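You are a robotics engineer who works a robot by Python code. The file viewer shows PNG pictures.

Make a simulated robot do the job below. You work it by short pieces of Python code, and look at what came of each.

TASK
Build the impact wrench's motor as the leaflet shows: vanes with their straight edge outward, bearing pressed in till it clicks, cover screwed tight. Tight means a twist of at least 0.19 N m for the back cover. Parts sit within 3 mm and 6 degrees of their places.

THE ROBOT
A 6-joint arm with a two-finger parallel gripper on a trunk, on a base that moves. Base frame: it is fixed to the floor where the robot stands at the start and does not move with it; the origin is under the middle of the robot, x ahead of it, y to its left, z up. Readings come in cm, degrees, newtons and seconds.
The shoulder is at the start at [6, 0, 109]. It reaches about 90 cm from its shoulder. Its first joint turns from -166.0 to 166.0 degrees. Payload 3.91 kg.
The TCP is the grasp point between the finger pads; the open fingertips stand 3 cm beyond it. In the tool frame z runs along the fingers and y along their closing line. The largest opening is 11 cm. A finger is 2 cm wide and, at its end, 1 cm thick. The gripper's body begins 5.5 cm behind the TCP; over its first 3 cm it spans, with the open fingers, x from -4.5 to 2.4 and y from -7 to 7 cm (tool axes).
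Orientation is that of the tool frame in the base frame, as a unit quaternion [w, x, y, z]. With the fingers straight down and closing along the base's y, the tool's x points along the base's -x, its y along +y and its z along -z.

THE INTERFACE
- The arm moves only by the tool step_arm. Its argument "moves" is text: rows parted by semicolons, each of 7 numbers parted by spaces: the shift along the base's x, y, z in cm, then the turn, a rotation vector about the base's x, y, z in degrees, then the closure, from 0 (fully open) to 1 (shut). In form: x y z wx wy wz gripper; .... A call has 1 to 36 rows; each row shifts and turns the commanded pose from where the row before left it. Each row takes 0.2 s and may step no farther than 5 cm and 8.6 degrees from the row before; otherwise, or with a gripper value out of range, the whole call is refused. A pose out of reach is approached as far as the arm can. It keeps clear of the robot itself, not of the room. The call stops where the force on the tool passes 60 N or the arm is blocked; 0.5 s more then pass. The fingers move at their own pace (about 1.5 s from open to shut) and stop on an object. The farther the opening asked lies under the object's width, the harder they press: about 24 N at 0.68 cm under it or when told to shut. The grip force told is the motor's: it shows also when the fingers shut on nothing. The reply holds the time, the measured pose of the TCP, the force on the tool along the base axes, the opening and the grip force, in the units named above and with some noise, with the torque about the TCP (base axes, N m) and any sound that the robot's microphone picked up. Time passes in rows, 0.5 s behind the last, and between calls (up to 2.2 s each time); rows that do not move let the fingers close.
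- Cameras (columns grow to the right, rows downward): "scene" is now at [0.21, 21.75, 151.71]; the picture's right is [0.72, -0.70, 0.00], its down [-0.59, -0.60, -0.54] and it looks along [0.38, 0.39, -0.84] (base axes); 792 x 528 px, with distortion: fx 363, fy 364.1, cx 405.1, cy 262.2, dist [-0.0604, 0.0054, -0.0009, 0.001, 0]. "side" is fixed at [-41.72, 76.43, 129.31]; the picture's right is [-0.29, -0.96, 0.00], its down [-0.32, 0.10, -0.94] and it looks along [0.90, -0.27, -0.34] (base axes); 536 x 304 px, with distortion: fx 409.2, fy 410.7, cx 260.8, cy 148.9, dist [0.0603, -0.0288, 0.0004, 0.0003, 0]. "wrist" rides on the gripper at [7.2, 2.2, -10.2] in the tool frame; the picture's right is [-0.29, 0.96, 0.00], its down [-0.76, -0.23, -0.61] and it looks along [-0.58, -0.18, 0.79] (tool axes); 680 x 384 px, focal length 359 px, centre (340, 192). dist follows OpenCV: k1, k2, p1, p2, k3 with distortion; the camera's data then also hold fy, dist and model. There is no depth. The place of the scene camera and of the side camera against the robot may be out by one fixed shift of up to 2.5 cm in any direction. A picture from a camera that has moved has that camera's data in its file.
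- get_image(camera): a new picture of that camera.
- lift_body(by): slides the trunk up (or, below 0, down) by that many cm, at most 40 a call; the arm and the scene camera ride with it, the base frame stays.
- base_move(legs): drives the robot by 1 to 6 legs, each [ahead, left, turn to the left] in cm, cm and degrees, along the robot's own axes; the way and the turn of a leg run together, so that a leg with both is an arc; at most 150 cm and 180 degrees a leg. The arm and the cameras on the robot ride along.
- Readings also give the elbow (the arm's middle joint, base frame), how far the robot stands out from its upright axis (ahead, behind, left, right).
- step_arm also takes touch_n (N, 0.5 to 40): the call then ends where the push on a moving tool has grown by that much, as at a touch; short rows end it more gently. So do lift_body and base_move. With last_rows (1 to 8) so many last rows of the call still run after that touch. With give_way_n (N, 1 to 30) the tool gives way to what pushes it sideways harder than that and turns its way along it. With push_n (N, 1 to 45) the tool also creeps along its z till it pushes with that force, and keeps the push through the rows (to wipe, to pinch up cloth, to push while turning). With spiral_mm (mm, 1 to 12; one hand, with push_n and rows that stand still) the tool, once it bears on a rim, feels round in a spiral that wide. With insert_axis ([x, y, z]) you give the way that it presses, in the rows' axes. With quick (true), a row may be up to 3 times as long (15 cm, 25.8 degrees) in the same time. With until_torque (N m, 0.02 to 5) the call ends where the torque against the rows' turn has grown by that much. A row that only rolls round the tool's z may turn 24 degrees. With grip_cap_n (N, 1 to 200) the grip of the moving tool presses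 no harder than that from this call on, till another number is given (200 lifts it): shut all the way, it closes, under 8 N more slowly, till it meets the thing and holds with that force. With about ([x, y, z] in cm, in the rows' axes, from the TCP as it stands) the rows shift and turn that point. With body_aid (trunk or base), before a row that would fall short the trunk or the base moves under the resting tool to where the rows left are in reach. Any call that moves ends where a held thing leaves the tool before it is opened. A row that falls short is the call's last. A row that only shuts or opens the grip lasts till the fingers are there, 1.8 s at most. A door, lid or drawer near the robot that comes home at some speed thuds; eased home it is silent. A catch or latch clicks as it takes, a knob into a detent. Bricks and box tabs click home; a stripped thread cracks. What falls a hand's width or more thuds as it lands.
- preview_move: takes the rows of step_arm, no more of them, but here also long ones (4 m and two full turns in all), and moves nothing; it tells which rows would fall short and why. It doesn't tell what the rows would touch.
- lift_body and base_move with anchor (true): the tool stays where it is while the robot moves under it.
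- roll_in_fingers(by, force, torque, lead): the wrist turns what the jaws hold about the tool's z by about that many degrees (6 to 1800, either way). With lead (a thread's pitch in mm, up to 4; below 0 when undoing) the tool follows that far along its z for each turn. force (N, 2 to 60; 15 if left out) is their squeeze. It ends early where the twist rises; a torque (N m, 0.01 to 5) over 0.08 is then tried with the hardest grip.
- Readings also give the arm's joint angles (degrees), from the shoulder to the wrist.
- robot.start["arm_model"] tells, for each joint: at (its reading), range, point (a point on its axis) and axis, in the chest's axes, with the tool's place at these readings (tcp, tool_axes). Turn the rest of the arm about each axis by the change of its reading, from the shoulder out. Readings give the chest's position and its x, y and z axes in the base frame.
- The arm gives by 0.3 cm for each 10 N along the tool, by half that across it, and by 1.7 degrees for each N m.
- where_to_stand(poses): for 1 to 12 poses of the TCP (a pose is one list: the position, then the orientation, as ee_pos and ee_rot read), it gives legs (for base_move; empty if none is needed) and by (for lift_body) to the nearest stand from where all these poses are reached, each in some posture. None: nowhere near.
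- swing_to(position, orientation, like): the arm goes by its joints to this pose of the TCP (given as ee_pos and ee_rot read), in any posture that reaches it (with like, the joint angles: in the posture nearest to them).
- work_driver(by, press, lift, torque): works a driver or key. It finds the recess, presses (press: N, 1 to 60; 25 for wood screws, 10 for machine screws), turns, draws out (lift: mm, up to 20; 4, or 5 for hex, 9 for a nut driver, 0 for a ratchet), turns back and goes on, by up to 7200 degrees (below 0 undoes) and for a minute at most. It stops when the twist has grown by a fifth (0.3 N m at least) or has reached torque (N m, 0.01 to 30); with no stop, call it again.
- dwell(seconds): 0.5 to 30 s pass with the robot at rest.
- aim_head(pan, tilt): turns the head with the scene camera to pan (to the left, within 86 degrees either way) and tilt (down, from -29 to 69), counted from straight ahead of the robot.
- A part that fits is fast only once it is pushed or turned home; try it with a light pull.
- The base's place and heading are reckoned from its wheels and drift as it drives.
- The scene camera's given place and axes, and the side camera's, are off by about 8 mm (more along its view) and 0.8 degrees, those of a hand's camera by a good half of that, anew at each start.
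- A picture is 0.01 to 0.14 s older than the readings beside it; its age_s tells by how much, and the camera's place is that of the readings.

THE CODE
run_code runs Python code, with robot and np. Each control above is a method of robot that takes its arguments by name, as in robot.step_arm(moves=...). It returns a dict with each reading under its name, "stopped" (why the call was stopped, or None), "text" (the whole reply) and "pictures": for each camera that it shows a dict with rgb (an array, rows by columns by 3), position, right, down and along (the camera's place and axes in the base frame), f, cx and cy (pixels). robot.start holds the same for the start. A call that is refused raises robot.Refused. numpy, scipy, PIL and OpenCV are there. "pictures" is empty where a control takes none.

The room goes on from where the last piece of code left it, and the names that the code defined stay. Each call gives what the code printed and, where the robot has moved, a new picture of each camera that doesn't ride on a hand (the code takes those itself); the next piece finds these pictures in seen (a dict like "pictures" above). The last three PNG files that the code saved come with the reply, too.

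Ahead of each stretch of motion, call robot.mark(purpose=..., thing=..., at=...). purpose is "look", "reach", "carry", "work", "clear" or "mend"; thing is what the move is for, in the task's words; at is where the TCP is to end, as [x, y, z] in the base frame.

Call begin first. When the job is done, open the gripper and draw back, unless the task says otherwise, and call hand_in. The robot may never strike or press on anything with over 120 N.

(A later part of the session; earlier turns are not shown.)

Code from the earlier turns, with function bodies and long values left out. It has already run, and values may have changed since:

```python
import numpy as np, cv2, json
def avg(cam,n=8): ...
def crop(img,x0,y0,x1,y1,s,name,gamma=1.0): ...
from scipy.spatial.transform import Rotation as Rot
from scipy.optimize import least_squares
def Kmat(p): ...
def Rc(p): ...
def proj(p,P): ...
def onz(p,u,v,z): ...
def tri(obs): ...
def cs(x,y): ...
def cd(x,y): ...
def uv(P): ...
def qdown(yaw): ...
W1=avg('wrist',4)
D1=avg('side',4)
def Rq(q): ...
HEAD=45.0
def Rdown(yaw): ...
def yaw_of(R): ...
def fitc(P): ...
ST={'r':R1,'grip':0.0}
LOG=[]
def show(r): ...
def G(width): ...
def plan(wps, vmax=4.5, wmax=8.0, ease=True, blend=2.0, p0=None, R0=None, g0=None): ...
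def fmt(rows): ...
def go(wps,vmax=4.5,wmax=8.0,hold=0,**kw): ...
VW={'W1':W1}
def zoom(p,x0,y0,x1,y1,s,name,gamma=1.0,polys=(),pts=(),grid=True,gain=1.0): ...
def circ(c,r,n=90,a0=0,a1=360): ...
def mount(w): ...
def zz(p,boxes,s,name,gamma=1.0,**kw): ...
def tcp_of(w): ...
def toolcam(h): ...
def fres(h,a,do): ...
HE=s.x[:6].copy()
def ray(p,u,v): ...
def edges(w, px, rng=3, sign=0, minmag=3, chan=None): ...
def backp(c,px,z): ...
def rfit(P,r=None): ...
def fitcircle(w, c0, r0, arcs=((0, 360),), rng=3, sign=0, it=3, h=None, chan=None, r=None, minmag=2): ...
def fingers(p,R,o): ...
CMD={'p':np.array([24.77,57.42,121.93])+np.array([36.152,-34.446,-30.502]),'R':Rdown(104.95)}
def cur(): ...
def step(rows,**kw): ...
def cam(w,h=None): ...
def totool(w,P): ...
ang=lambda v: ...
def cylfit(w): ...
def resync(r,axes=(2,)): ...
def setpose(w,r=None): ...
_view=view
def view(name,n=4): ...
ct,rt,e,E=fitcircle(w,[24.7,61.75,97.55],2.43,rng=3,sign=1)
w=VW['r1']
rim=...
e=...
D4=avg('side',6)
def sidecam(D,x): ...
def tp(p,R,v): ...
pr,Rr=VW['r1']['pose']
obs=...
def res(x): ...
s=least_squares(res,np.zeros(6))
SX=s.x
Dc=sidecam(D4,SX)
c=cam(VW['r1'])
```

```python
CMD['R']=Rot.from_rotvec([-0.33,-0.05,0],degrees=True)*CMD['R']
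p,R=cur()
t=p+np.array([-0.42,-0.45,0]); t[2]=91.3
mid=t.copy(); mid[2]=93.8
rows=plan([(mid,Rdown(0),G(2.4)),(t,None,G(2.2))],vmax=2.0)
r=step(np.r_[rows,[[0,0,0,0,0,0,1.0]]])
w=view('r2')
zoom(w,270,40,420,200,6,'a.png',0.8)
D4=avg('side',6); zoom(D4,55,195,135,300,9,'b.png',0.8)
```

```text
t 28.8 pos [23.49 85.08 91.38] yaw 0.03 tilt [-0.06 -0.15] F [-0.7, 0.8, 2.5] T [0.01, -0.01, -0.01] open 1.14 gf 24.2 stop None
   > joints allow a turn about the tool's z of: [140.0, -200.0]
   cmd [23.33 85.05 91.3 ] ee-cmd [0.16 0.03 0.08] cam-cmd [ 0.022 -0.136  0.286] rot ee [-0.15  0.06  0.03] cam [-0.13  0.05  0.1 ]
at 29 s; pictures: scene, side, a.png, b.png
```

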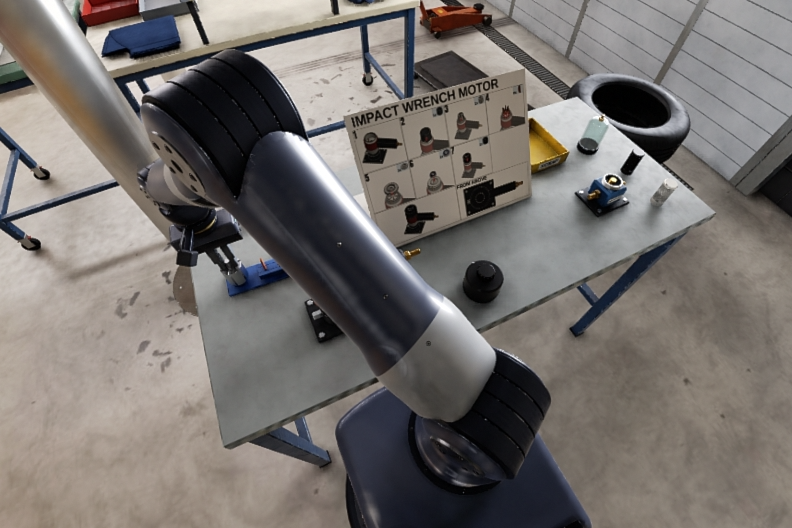

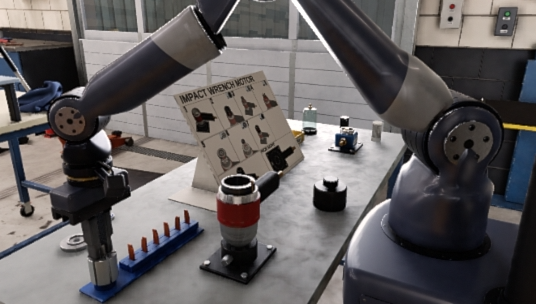

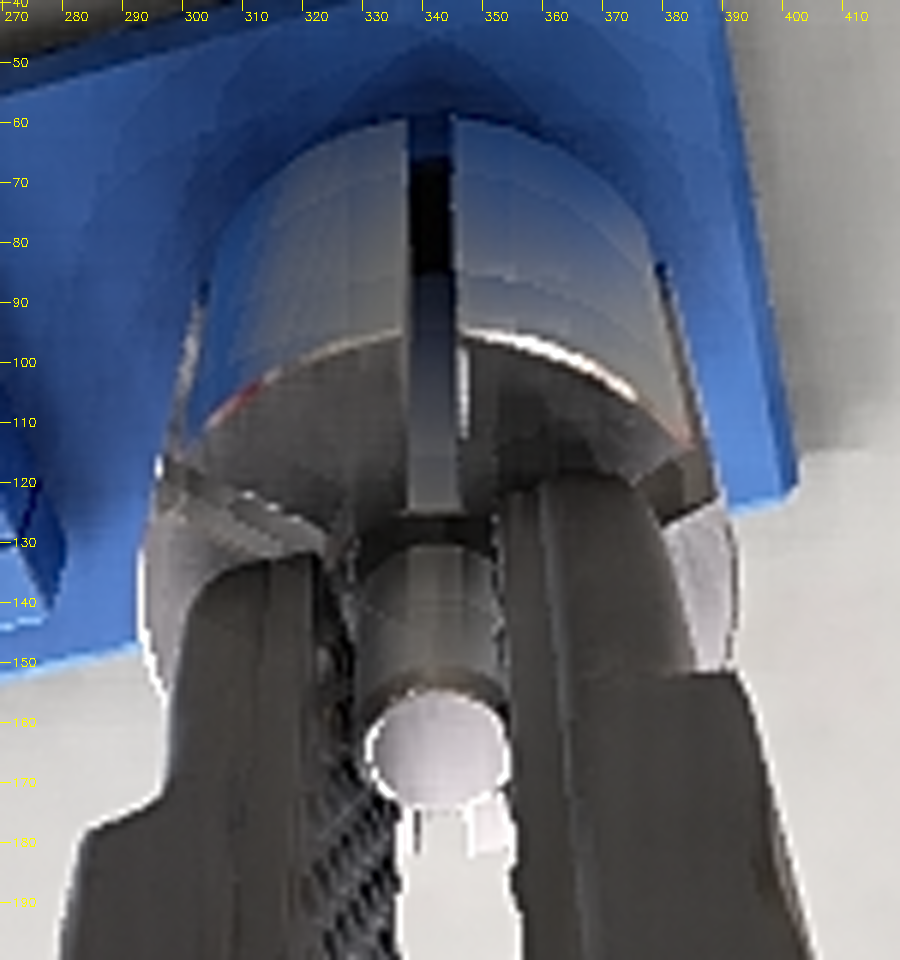

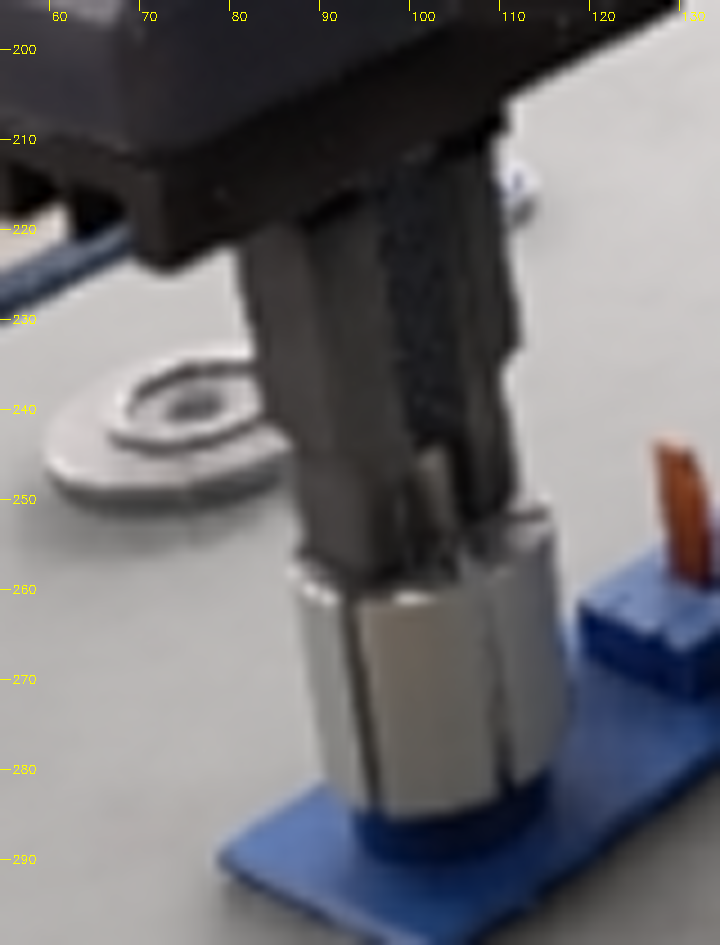

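```python
c=toolcam(HE)
for o,sy,sx,u,v in [(2.97,-1,1,302.3,137.0),(2.97,-1,-1,316.7,171.5),(2.97,1,1,373.7,117.2),(1.14,-1,1,322.8,131.7),(1.14,1,1,352.8,122.3)]:
    print(o,sy,sx,proj(c,[sx*0.964,sy*(o-0.048)/2,3])[0],(u,v))
w=VW['r2']; c=cam(w); p,R=w['pose']
def rotorfit(w,zt=3.35):
    p,R=w['pose']; c=cam(w); a=ang(R.as_matrix()[:2,0])-17
    top=np.array([(292.7,140),(293.5,149),(294.3,127),(392.3,138),(391.5,149),(391,128),(312,104.2),(325,97.5),(335,94.8),(349,94.3),(362,98.2),(374,105.2)])
    bot=np.array([(308,76),(318,65.7),(327,61.5),(336,59.3),(347,59),(358,62),(368,68),(375,75.5)])
    for dz in (-.2,0,.2):
        z=p[2]-zt+dz; o=rfit(backp(c,top,z)); ob=rfit(backp(c,bot,z-4.4),o[1]); sh=backp(c,[(342.6,164.8)],z+1.85)[0]
        print(o[1],'top',totool(w,[*o[0],z]),'bot',totool(w,[*ob[0],z-4.4]),'shaft',totool(w,sh))
rotorfit(w)
```

```text
2.97 -1 1 [303.376 135.769] (302.3, 137.0)
2.97 -1 -1 [318.092 171.96 ] (316.7, 171.5)
2.97 1 1 [370.857 117.735] (373.7, 117.2)
1.14 -1 1 [323.995 130.258] (322.8, 131.7)
1.14 1 1 [349.207 123.52 ] (352.8, 122.3)
2.215976261079739 top [-0.114 -0.063  3.55 ] bot [-0.049 -0.093  7.95 ] shaft [-0.084 -0.045  1.7  ]
2.184293669556918 top [-0.004 -0.03   3.35 ] bot [ 0.043 -0.065  7.75 ] shaft [ 0.043 -0.008  1.5  ]
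2.1526108601594207 top [0.106 0.002 3.15 ] bot [ 0.134 -0.037  7.55 ] shaft [0.169 0.029 1.3  ]
at 29 s; pictures: none, as the robot has not moved
```

```python
zz(None,[(VW['r1'],292,128,324,180),(VW['r1'],362,108,394,160)],16,'a.png',0.7)
zz(None,[(VW['c2'],243,140,277,192),(VW['c2'],416,92,450,150)],16,'b.png',0.7)
zz(None,[(VW['h6'],248,140,282,192),(VW['h6'],410,94,444,152)],16,'c.png',0.7)
```

```text
at 29 s; pictures: a.png, b.png, c.png
```

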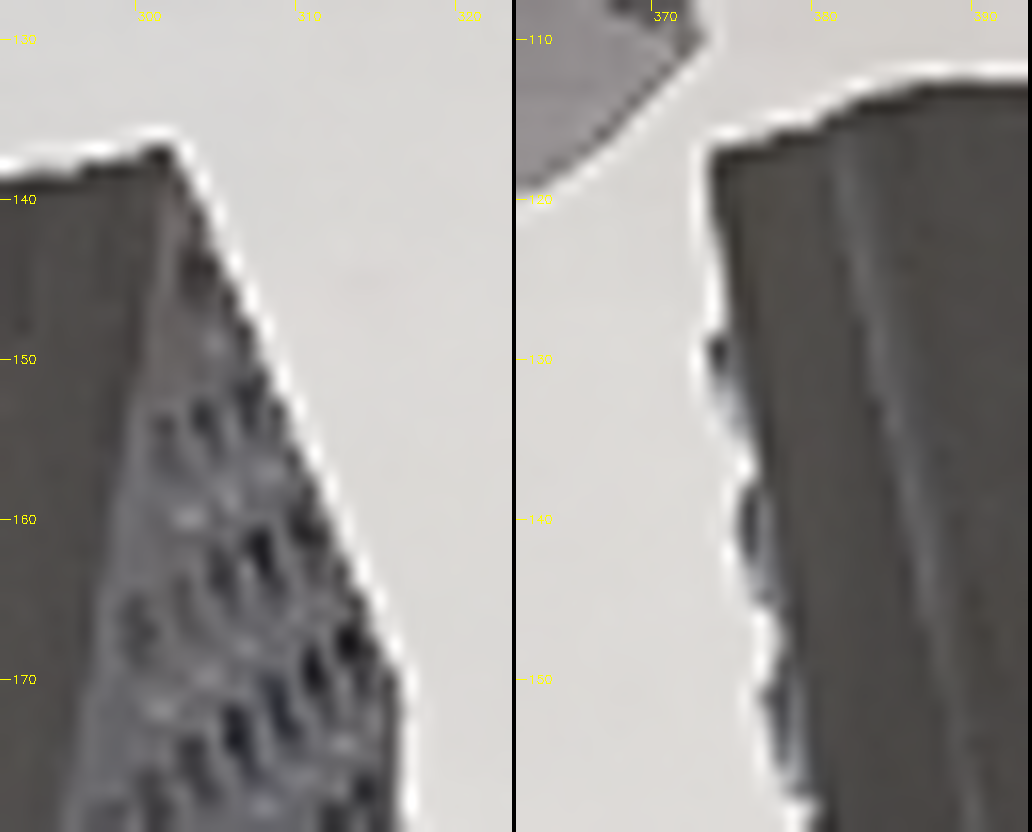

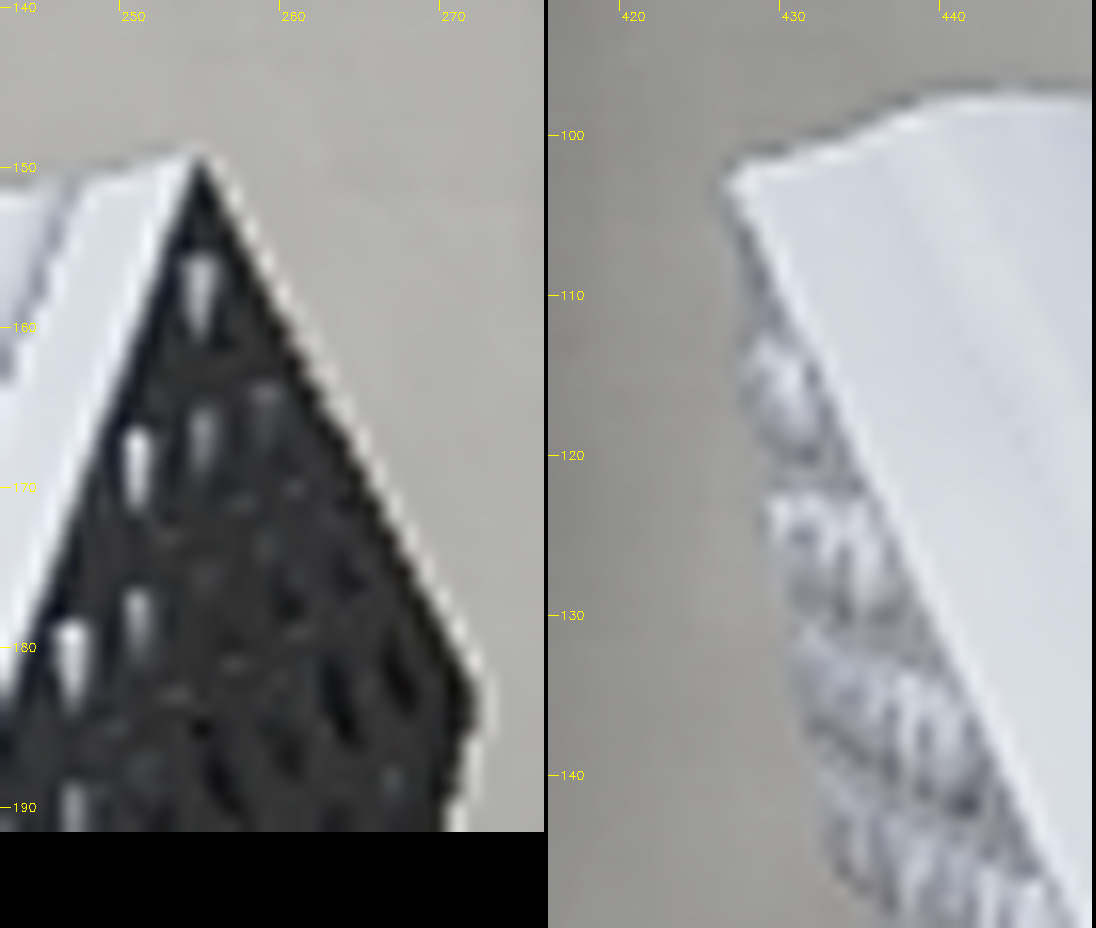

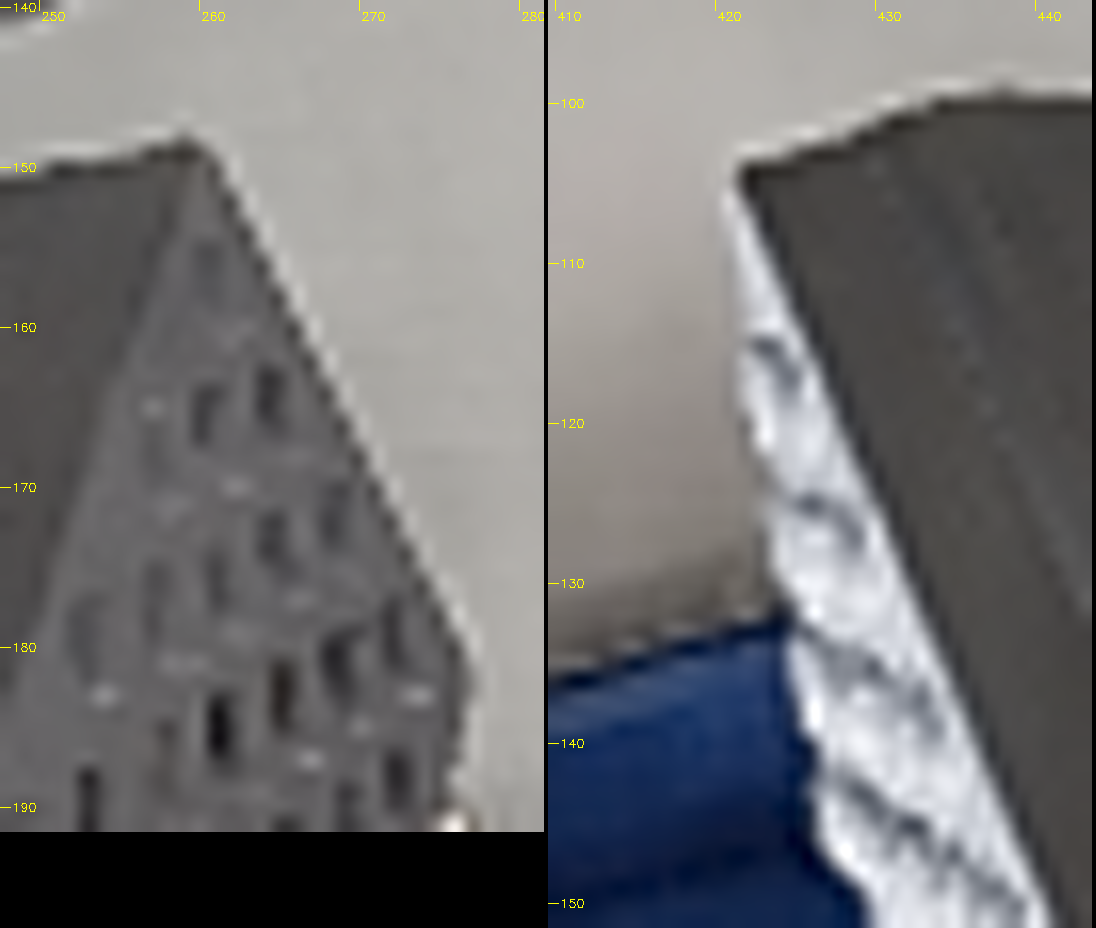

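```python
FING=[(10.97,-1,1,218.8,159.4),(10.97,-1,-1,237.8,191.0),(10.97,1,1,471.9,90.6),(8.0,-1,1,248.7,150.5),(8.0,-1,-1,266.9,184.0),(8.0,1,1,433.3,100.3),
      (7.41,-1,1,255.0,149.0),(7.41,-1,-1,272.6,182.6),(7.41,1,1,426.5,102.0),(6.92,-1,1,260.0,148.0),(6.92,-1,-1,277.2,181.0),(6.92,1,1,420.4,103.8),
      (2.99,-1,1,302.3,136.3),(2.99,-1,-1,316.7,170.6),(2.99,1,1,373.3,116.9)]
ED=[]
c0=toolcam(HE)
for w,o,sy,z0,z1 in [(VW['c1'],8.0,-1,2.6,-1.6),(VW['c2'],7.41,-1,2.6,-1.6),(W1,10.97,1,2.4,-1.6),(VW['h6'],6.92,1,2.4,-1.6)]:
    P=np.array([[0.964,sy*o/2,z] for z in np.linspace(z0,z1,40)]); E=edges(w,proj(c0,P),rng=3.5,sign=0,minmag=8); ED.append((o,sy,E))
    l=np.polyfit(E[:,1],E[:,0],1); print(len(E),l,np.std(E[:,0]-np.polyval(l,E[:,1])),np.polyval(l,-83.6))
def eres(h,a,do):
    c=toolcam(h); out=[]
    for o,sy,E in ED:
        A,B=proj(c,[[a,sy*(o+do)/2,3],[a,sy*(o+do)/2,-2]]); d=(B-A)/np.linalg.norm(B-A); out.append((E-A)@np.array([-d[1],d[0]]))
    return np.concatenate(out)
for use in (0,1):
    def res(x): return np.r_[fres(x[:6],x[6],x[7])/0.3,use*eres(x[:6],x[6],x[7])/1.2,x[:3]/0.4,x[3:6]/0.4,(x[6]-1)/0.05,(x[7]-.1)/0.15]
    s=least_squares(res,np.r_[np.zeros(6),1,0],loss='soft_l1'); print(s.x,np.sqrt(np.diag(np.linalg.inv(s.jac.T@s.jac)))); print(fres(s.x[:6],s.x[6],s.x[7]).round(1),np.std(eres(s.x[:6],s.x[6],s.x[7])))
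HE_old=HE.copy(); HE=s.x[:6].copy()
rotorfit(VW['r2'])
for k in('c3','h1'): cylfit(VW[k])
```

```text
40 [ -0.378 305.816] 0.03904314076603878 337.37493164932215
40 [ -0.354 307.609] 0.05460060880217119 337.2217833017371
40 [  0.744 405.338] 0.053418249319402006 343.1405535190203
40 [  0.424 376.802] 0.1167511049010137 341.3395317163165
[ 0.488 -0.033 -0.443  0.103 -0.194 -0.118  0.946  0.125] [0.107 0.076 0.068 0.249 0.409 0.143 0.008 0.024]
[-0.  -0.3  0.2  0.1 -0.2 -0.7  0.3  0.3 -0.4 -0.1  0.6 -0.1  0.1  0.2 -0.3 -0.2  0.   0.2  0.2 -0.2 -0.1  0.2  0.   0.1 -0.  -0.1  0.   0.5 -0.3 -0. ] 0.20073092037276943
[ 0.507 -0.058 -0.446  0.028 -0.25  -0.158  0.947  0.133] [0.041 0.032 0.046 0.095 0.172 0.098 0.007 0.02 ]
[-0.1 -0.3  0.1  0.1 -0.1 -0.8  0.2  0.3 -0.4 -0.1  0.7 -0.1  0.1  0.1 -0.3 -0.2  0.1  0.2  0.2 -0.3 -0.1  0.2  0.1  0.  -0.  -0.1 -0.   0.5 -0.1 -0.1] 0.15291461142763307
2.2521782058746957 top [-0.149 -0.086  3.55 ] bot [-0.073 -0.082  7.95 ] shaft [-0.133 -0.088  1.7  ]
2.220492982365003 top [-0.038 -0.055  3.35 ] bot [ 0.019 -0.055  7.75 ] shaft [-0.006 -0.052  1.5  ]
2.1888074712427374 top [ 0.073 -0.023  3.15 ] bot [ 0.11  -0.029  7.55 ] shaft [ 0.121 -0.016  1.3  ]
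Traceback (most recent call last):
  File "code36", line 20, in <module>
    for k in('c3','h1'): cylfit(VW[k])
                         ~~~~~~^^^^^^^
  File "code27", line 9, in cylfit
    cb,rb,e2,E2=fitcircle(w,b0,2.43,arcs=((a-45,a+45),),rng=3,sign=-1,r=2.43)
                ~~~~~~~~~^^^^^^^^^^^^^^^^^^^^^^^^^^^^^^^^^^^^^^^^^^^^^^^^^^^^
  File "code16", line 10, in fitcircle
    E=np.concatenate([e for e in E if len(e)])
ValueError: need at least one array to concatenate
at 29 s; pictures: none, as the robot has not moved
```

```python
w=VW['h6']
for z in (97.7,97.9):
    ct,rt,e,E=fitcircle(w,[24.6,61.7,z],2.43,rng=3,sign=1); print(ct,rt,e)
    o=rfit(backp(cam(w),np.array([(284,100),(288,120),(310,149),(341,157.5),(372,148.5),(394,121),(397.5,97),(340,51),(362,55.5),(296,68.5)]),z)); print('outer',o)
for z in (93.3,93.5):
    print('hole',rfit(backp(cam(w),np.array([(331.2,77),(334,70),(341.3,67.2),(348.5,70),(351.3,77),(348.5,84.5),(341.3,87.3),(334,84.5)]),z)))
H=np.array([24.48,61.56,97.85])
p,R=cur()
robot.mark(purpose='carry',thing='rotor',at=[24.48,61.56,101.1])
r1=plan([(p+[0,0,3.0],None,1)],vmax=1.5,ease=False)
r2=plan([(np.array([23.6,81,101.5]),None,1),(np.array([24.1,70,108.5]),Rdown(-10),1),(np.array([H[0]-0.02,H[1],108.3]),Rdown(-14.1),1)],vmax=3.8,p0=p+[0,0,3.0],R0=R,g0=1)
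r=step(np.r_[r1,r2])
w=view('r3')
zoom(w,250,0,440,190,5,'a.png',0.8)
D4=avg('side',6); zoom(D4,200,115,280,215,10,'b.png',0.7)
```

```text
[24.666 61.718 97.7  ] 2.462624037010589 0.006845859332364146
outer (array([24.481, 61.587]), np.float64(2.982477093646045), np.float64(0.016798754533657645))
[24.578 61.68  97.9  ] 2.4347671992373217 0.006554310829224086
outer (array([24.396, 61.55 ]), np.float64(2.9487121032819625), np.float64(0.01665476117406417))
hole (array([24.379, 61.567]), np.float64(0.6369624547195223), np.float64(0.006123064589702354))
hole (array([24.312, 61.538]), np.float64(0.6311857321991505), np.float64(0.006070735440325881))
t 31.5 pos [ 24.54  61.36 108.58] yaw -13.79 tilt [0.22 0.06] F [-0.2, -0.3, -3.7] T [0.03, -0.01, -0.01] open 1.14 gf 23.4 stop None
   > joints allow a turn about the tool's z of: [140.0, -200.0]
   cmd [ 24.46  61.56 108.3 ] ee-cmd [ 0.08 -0.2   0.28] cam-cmd [-0.011 -0.293  0.116] rot ee [ 0.06 -0.22  0.31] cam [ 0.14 -0.25  0.41]
at 32 s; pictures: scene, side, a.png, b.png
```

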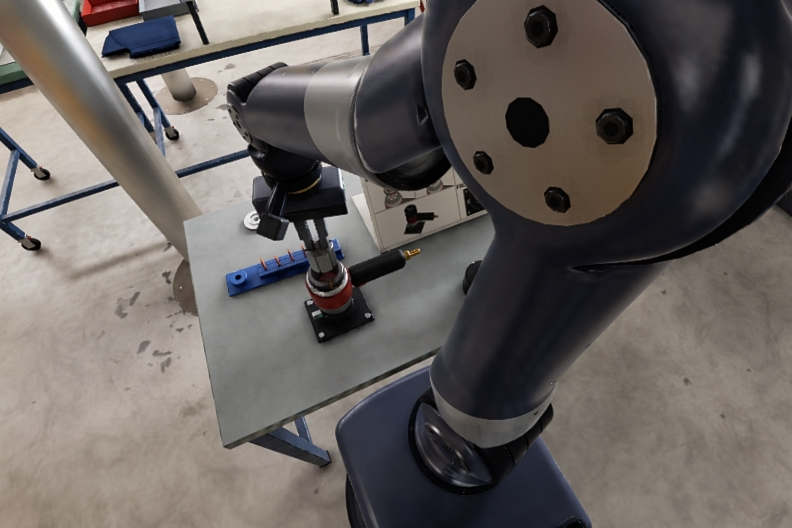

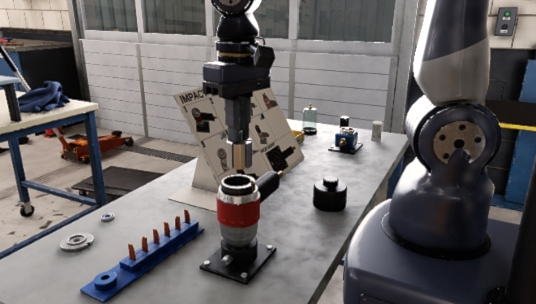

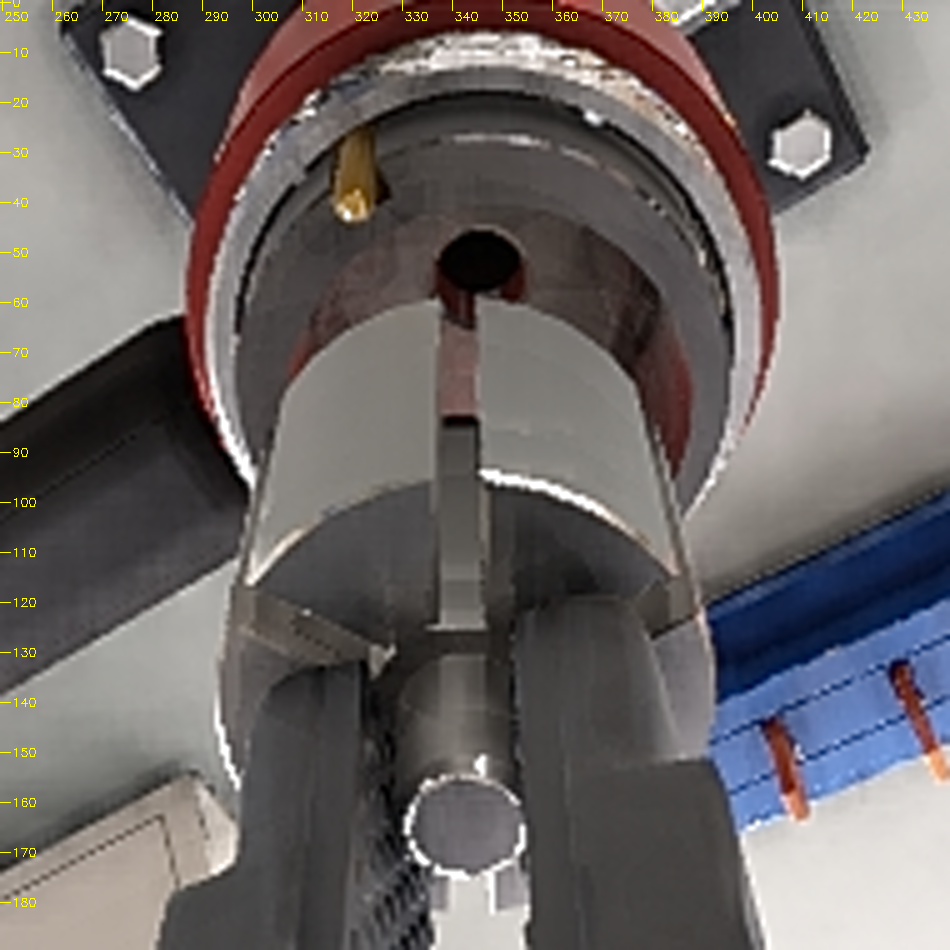

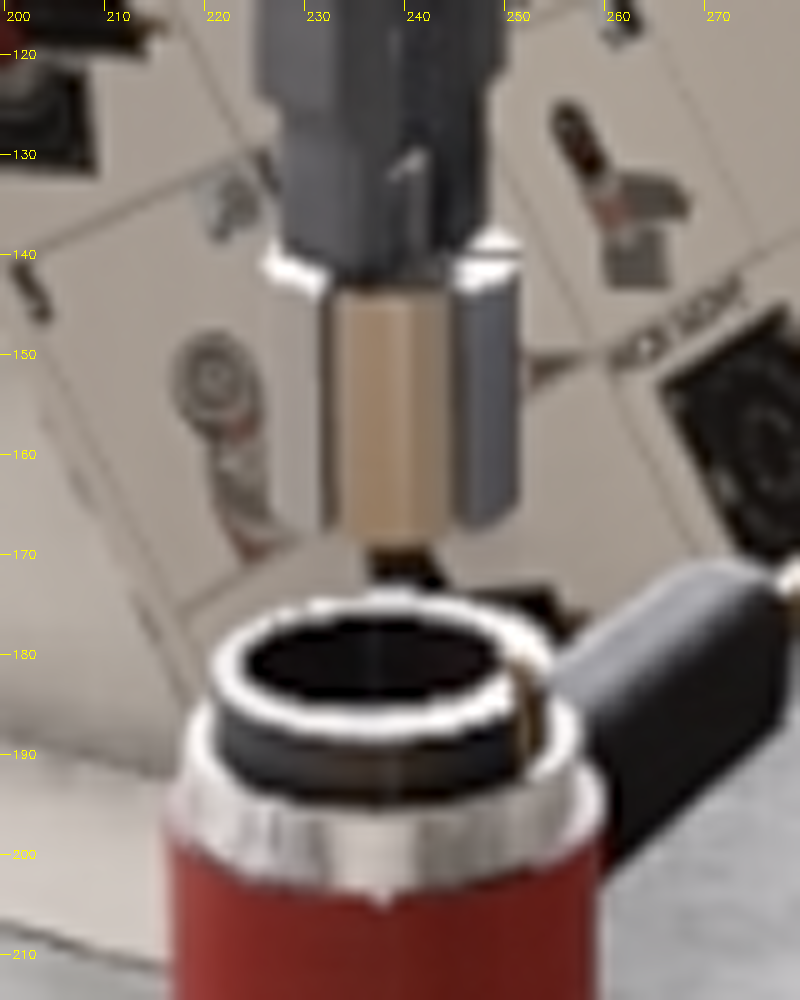

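```python
D5=D4
prev={'f32':LOG[-2]['pictures']['side']['rgb'].astype(np.float32)} if 'side' in LOG[-2]['pictures'] else None
print(list(LOG[-2]['pictures'].keys()))
zz(None,[(D5,222,155,256,190),(prev if prev else D1,222,155,256,190)],18,'a.png',0.5)
S5=avg('scene',6); zoom(S5,295,230,365,310,12,'b.png',0.7)
w=VW['r3']; c=cam(w); p,R=w['pose']
print('tcp',p,'rotor axis bottom',tp(p,R,(0.1,-0.03,7.55)))
for z in (97.7,97.9):
    print('cyl inner',rfit(backp(c,np.array([(307.5,72),(311,59.5),(322,48.5),(335,43),(347,42),(360,44.5),(373,52),(383,64),(387.5,78),(386.5,89)]),z)))
for z in (96.3,96.5):
    o=rfit(backp(c,np.array([(296.5,65),(300,48),(310,33.5),(328,21.5),(346,17.5),(362,20),(378,29),(390,43),(396,62)]),z)); print('rim',o)
for z in (93.3,93.5):
    print('hole',rfit(backp(c,np.array([(336.7,54),(339,48),(345.7,45),(352,48),(354.6,54),(353,59)]),z)))
for z in (94.8,95.0,95.2):
    cc,rr,e,E=fitcircle(w,[24.45,61.55,z],3.75,arcs=((110,160),(258,310)),rng=5,sign=1); print('red',cc,rr,e)
zoom(w,280,0,415,110,8,'c.png',0.6,pts=E)
```

```text
[]
tcp [ 24.494  61.313 108.498] rotor axis bottom [ 24.455  61.249 100.948]
cyl inner (array([24.807, 61.609]), np.float64(2.5553114192950086), np.float64(0.015045786161264951))
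cyl inner (array([24.731, 61.586]), np.float64(2.531301705337842), np.float64(0.01500386228137729))
rim (array([24.462, 61.581]), np.float64(3.1816054828373512), np.float64(0.009020275242952014))
rim (array([24.394, 61.559]), np.float64(3.1537150397294553), np.float64(0.008941693821818308))
hole (array([24.294, 61.544]), np.float64(0.6245060997068641), np.float64(0.0029222464330408426))
hole (array([24.236, 61.525]), np.float64(0.6196681480873122), np.float64(0.0029024066507311597))
red [24.396 61.715 94.8  ] 3.832779016409533 0.011896496375589871
red [24.332 61.696 95.   ] 3.798307795073387 0.013572057811842786
red [24.277 61.677 95.2  ] 3.770704096210503 0.013158126903185074
at 32 s; pictures: a.png, b.png, c.png
```

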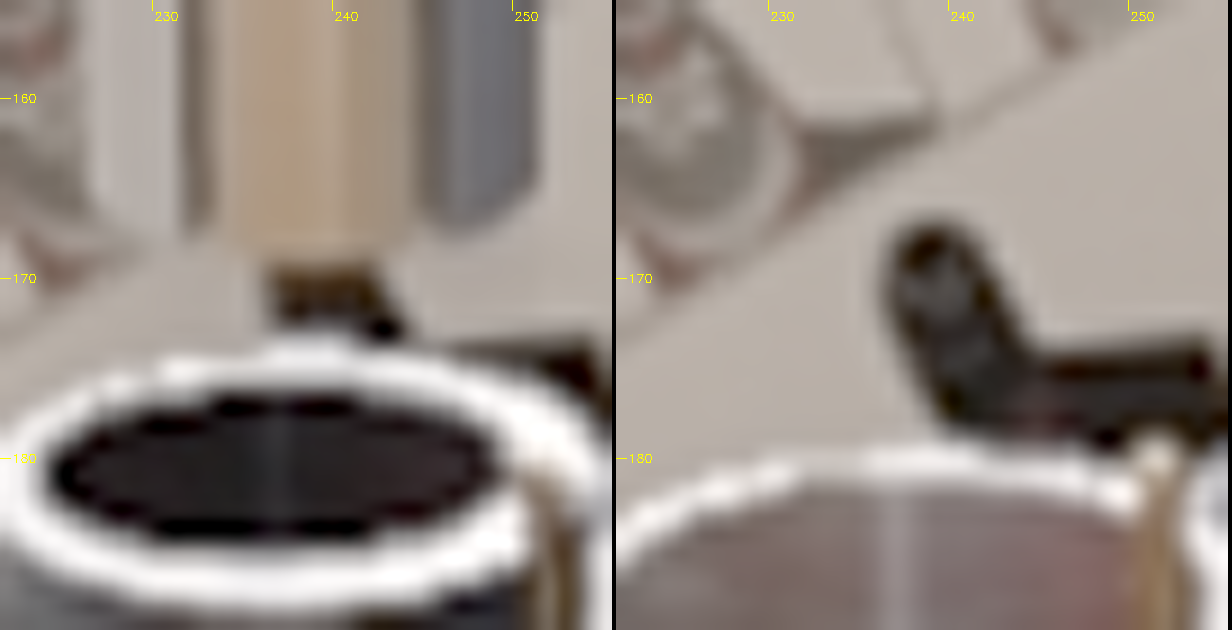

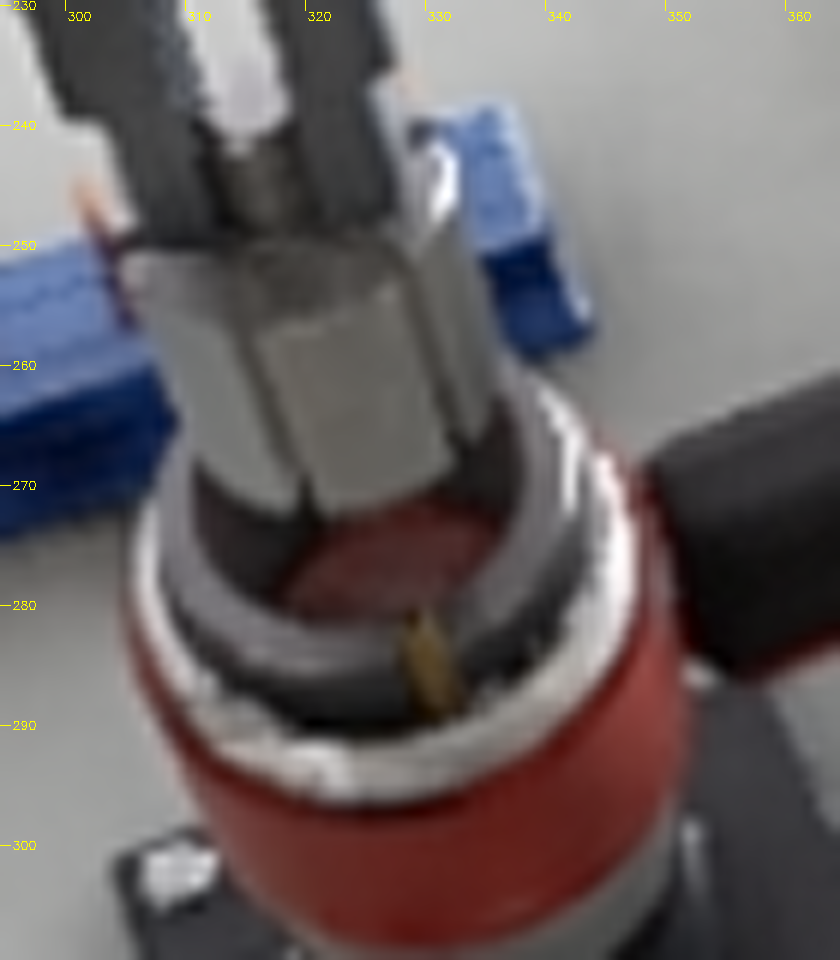

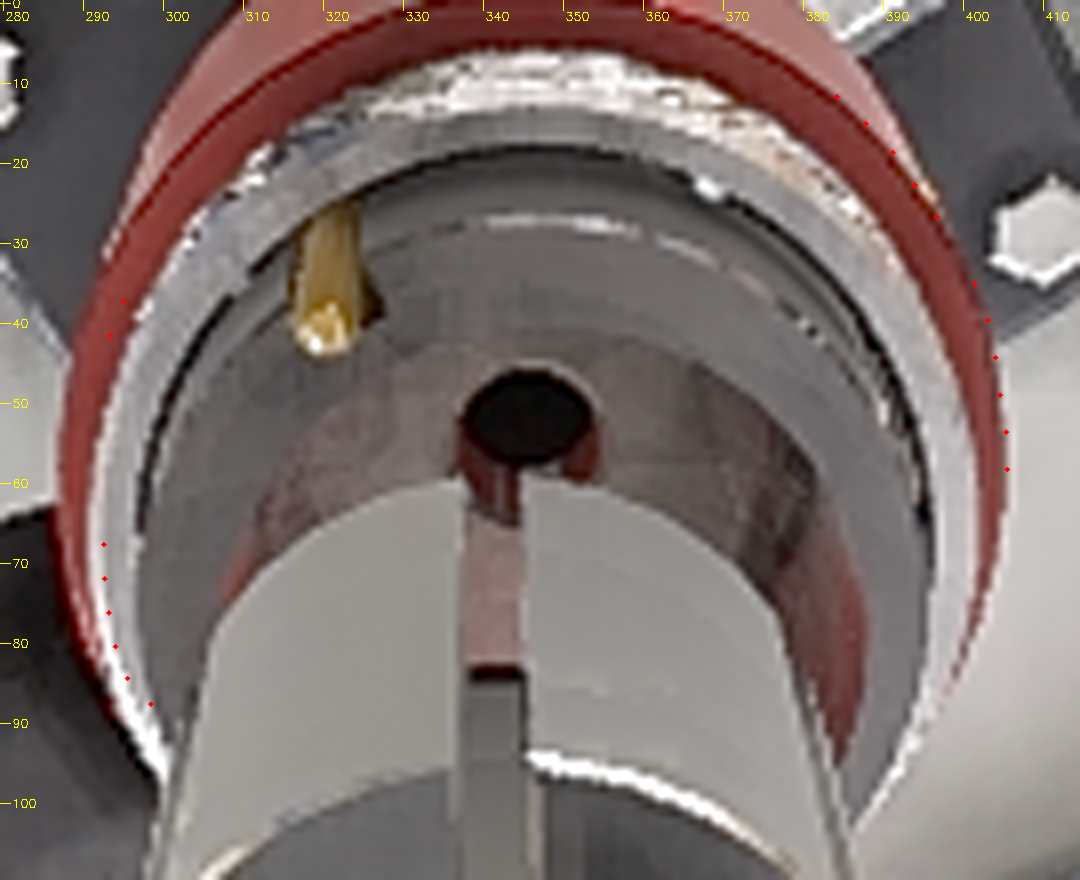

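```python
p,R=cur()
go([(p+[0.03,0.28,-1.0],Rdown(-14.3),1),(p+[0.03,0.28,-2.7],None,1)],vmax=1.2)
w=view('r4'); c=cam(w); p,R=w['pose']
print('tcp',p,'rotor axis bottom',tp(p,R,(0.1,-0.03,7.55)))
Hc=np.array([24.47,61.59,97.7]); Hi=np.array([24.655,61.72,97.7])
zoom(w,270,10,420,140,7,'a.png',0.7,polys=[proj(c,circ(Hi,2.46)),proj(c,circ([24.46,61.58,96.3],3.18))])
D4=avg('side',6); zoom(D4,210,140,270,205,12,'b.png',0.7)
```

```text
t 33.5 pos [ 24.63  61.85 105.48] yaw -14.40 tilt [0.33 0.09] F [0.7, 0.3, -4.5] T [-0.01, -0.03, 0.0] open 1.14 gf 24.2 stop None
   > joints allow a turn about the tool's z of: [140.0, -200.0]
   cmd [ 24.49  61.84 105.6 ] ee-cmd [ 0.14  0.01 -0.12] cam-cmd [ 0.193 -0.116 -0.007] rot ee [ 0.09 -0.33 -0.1 ] cam [ 0.07 -0.4   0.05]
tcp [ 24.657  61.787 105.537] rotor axis bottom [24.634 61.721 97.986]
at 34 s; pictures: scene, side, a.png, b.png
```

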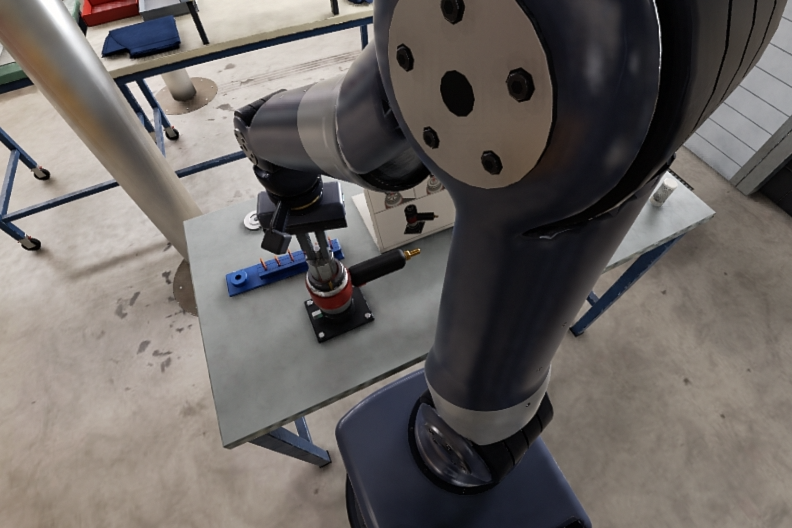

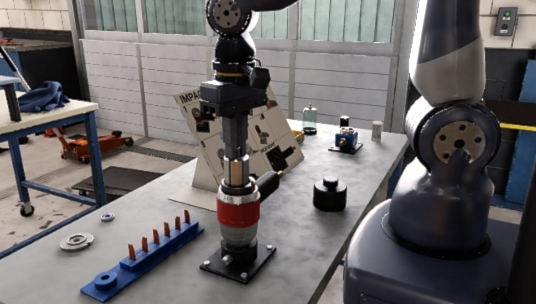

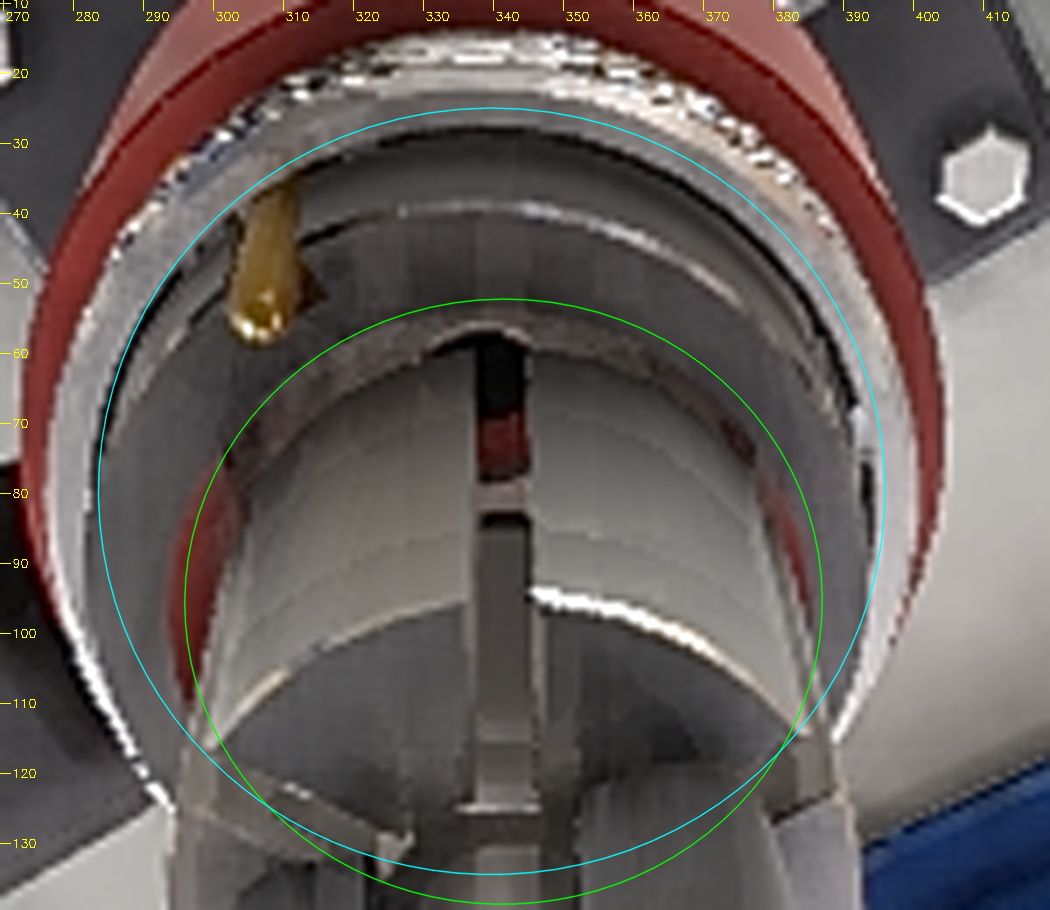

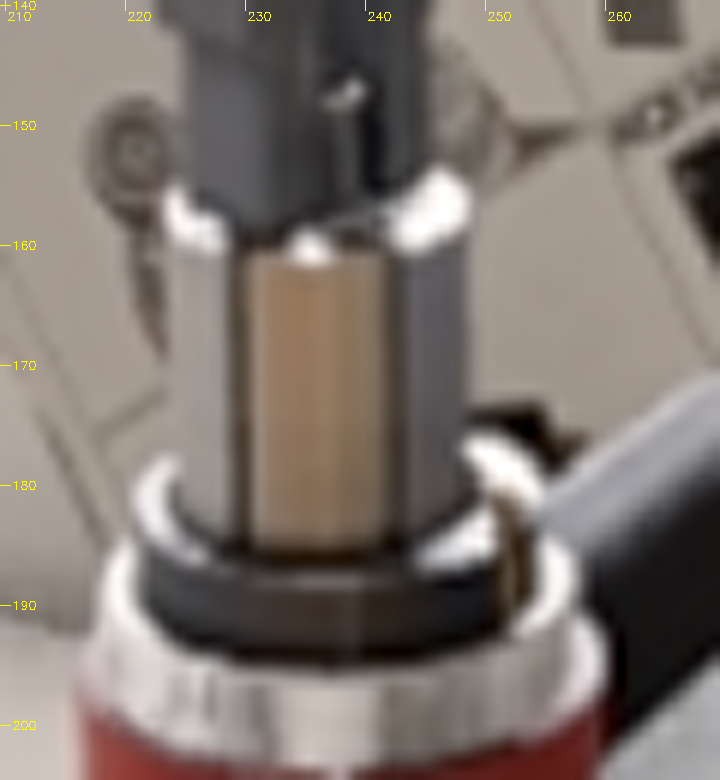

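```python
w=VW['r4']; c=cam(w); p,R=w['pose']
rp=np.array([(283,72),(291,53),(302,41),(322,30.5),(340,27.3),(358,30.5),(376,42),(388,58),(392.7,75)])
cp=np.array([(293.6,97),(295.5,84),(302,73),(315,60.5),(338,54),(360,59),(376,72),(384,88),(385,97)])
for dz in (-.2,0,.2):
    o=rfit(backp(c,rp,96.3+dz)); cc,rr,e,E=fitcircle(w,[*o[0],96.3+dz],o[1],arcs=((115,205),(240,290)),rng=1.5,sign=1)
    i=rfit(backp(c,cp,97.7+dz))
    print(dz,'rim',cc,rr,rfit(backp(c,E,96.3+dz),3.18)[0],'cyl',i,rfit(backp(c,cp,97.7+dz),2.46)[0])
bot=np.array([(308,75),(318,65.3),(327,61.3),(347,59.3),(358,61.7),(368,67.7),(375,75)])
print('rotor bottom',rfit(backp(c,bot,p[2]-7.55),2.19))
print('hole',backp(c,[(339.2,56.8)],93.25),backp(c,[(341,77.5)],93.25))
```

```text
-0.2 rim [24.694 61.556 96.1  ] 3.233542551007386 [24.63  61.528] cyl (array([24.879, 61.653]), np.float64(2.5061124239323433), np.float64(0.00790283415868931)) [24.823 61.64 ]
0 rim [24.616 61.537 96.3  ] 3.201196256806894 [24.59  61.527] cyl (array([24.793, 61.632]), np.float64(2.479206328754038), np.float64(0.007829283966819034)) [24.769 61.627]
0.2 rim [24.538 61.518 96.5  ] 3.1690016389053435 [24.551 61.523] cyl (array([24.707, 61.611]), np.float64(2.452300281289258), np.float64(0.0077555097730268585)) [24.717 61.613]
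rotor bottom (array([24.61 , 61.706]), 2.19, np.float64(0.007550643090575626))
hole [[23.876 61.405 93.25 ]] [[25.127 61.832 93.25 ]]
at 34 s; pictures: none, as the robot has not moved
```

```python
rows=[[0,-0.04,-0.45,0,0,0,1]]*2+[[-0.02,-0.05,-0.45,0,0,0,1]]*3+[[0,0,-0.3,0,0,0,1]]*5+[[0,0,-0.4,0,0,0,1]]*2+[[0,0,-0.2,0,0,0,1]]*4
r=step(rows,touch_n=7)
if r['stopped']: resync(r)
w=view('r5')
zoom(w,250,40,440,230,5,'a.png',0.7)
D4=avg('side',6); zoom(D4,210,150,270,210,12,'b.png',0.7)
```

```text
t 37.1 pos [ 24.45  61.69 100.94] yaw -14.40 tilt [0.3 0.2] F [-0.2, 0.0, -4.5] T [0.02, -0.01, 0.03] open 1.14 gf 24.6 stop stopped in row 15: the force on the tool changed by as much as was asked; the commanded pose now lies on the row's line, as far along as the tool got
   > joints allow a turn about the tool's z of: [140.0, -200.0]
   > stopped in row 15: the force on the tool changed by as much as was asked; the commanded pose now lies on the row's line, as far along as the tool got
   cmd [ 24.43  61.61 100.25] ee-cmd [0.02 0.08 0.69] cam-cmd [-0.003 -0.078  0.844] rot ee [ 0.2 -0.3 -0.1] cam [ 0.07 -0.33  0.2 ]
at 37 s; pictures: scene, side, a.png, b.png
```

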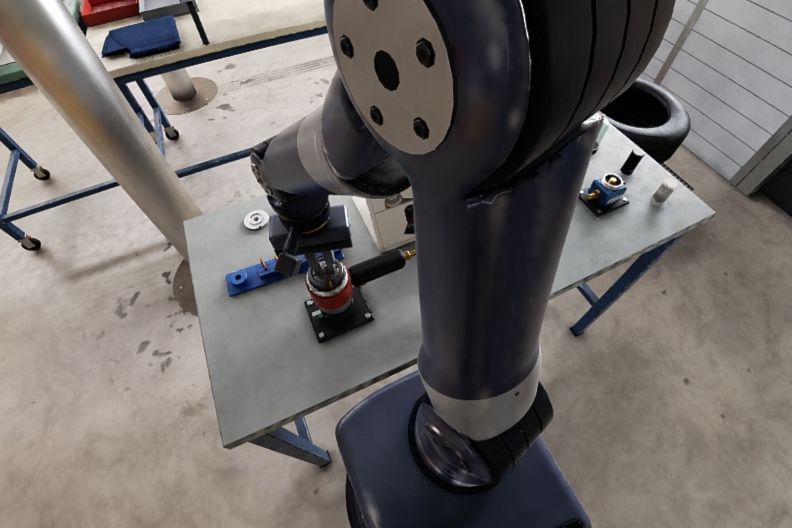

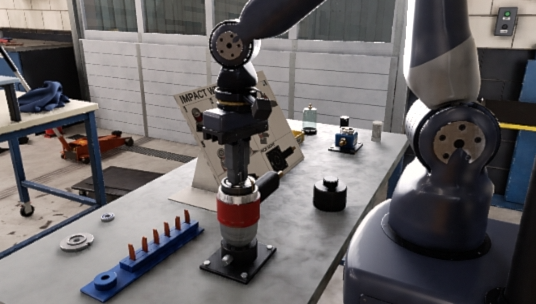

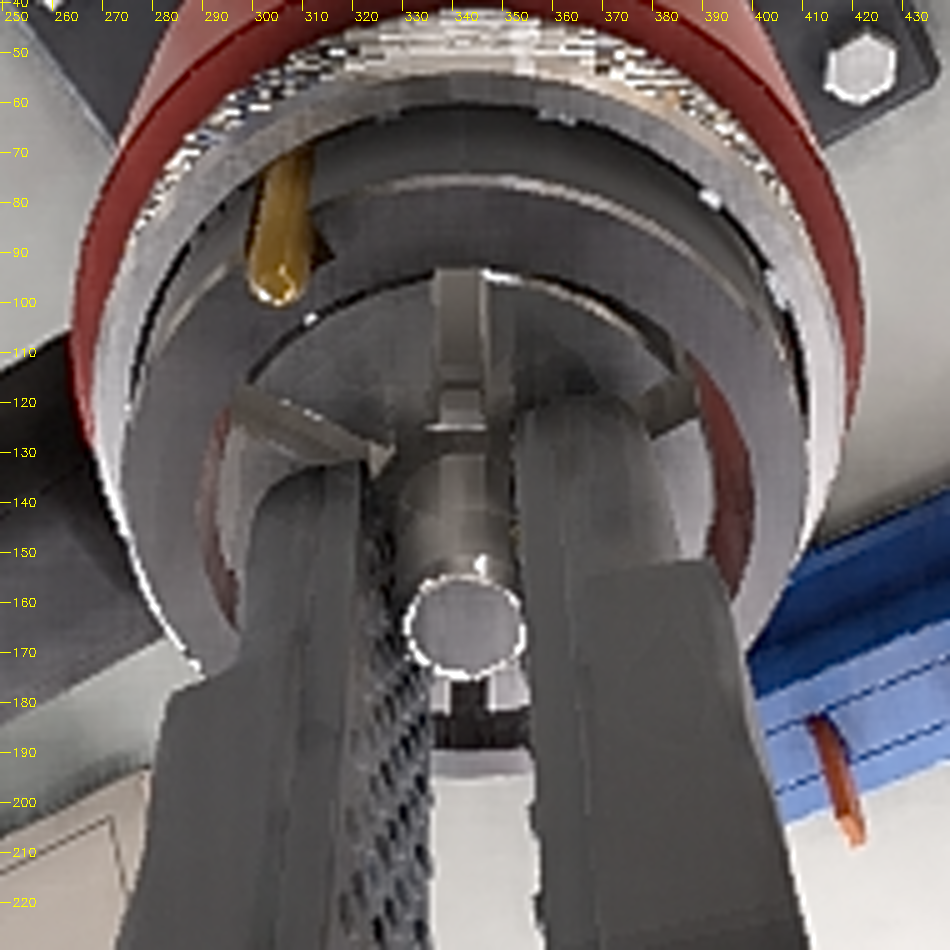

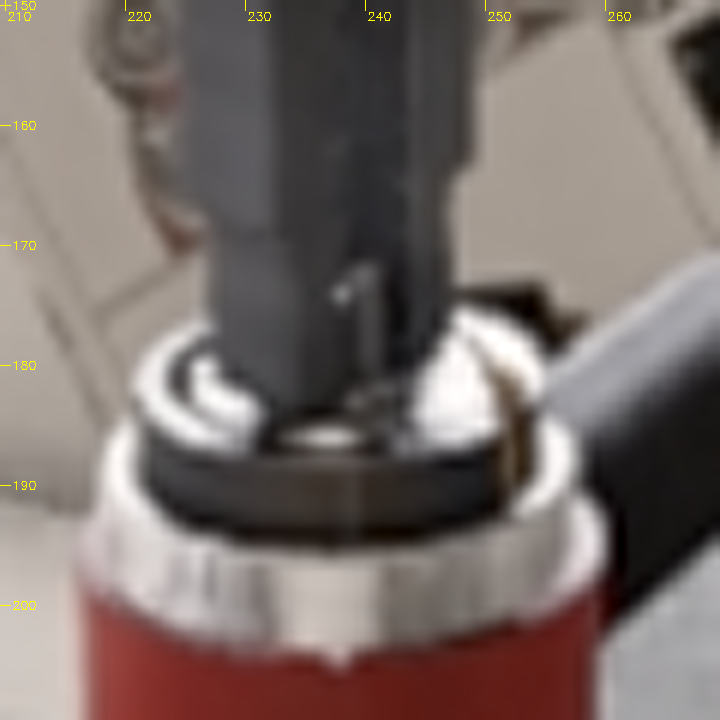

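```python
robot.mark(purpose='clear',thing='rotor',at=[24.43,61.6,105.0])
p,R=cur()
rows=np.r_[[[0,0,-0.1,0,0,0,1]],[[0,0,0,0,0,0,G(2.0)]],plan([(p+[0,0,2.4],None,G(2.0)),(p+[0,0,5.2],Rdown(-8),G(2.0))],vmax=2.5,g0=G(2.0),p0=p+[0,0,-.1],R0=R)]
r=step(rows)
w=view('r6')
zoom(w,270,20,420,170,7,'a.png',0.7)
D4=avg('side',6); zoom(D4,210,150,270,210,12,'b.png',0.7)
```

```text
t 38.8 pos [ 24.61  61.65 106.  ] yaw -8.17 tilt [-0.07 -0.14] F [1.2, 0.5, -0.4] T [-0.02, -0.03, -0.02] open 2.06 gf 0.1 stop None
   > joints allow a turn about the tool's z of: [140.0, -190.0]
   cmd [ 24.43   61.61  106.217] ee-cmd [ 0.18   0.04  -0.217] cam-cmd [ 0.24  -0.111 -0.035] rot ee [-0.14  0.07 -0.17] cam [-0.06 -0.04  0.03]
at 39 s; pictures: scene, side, a.png, b.png
```

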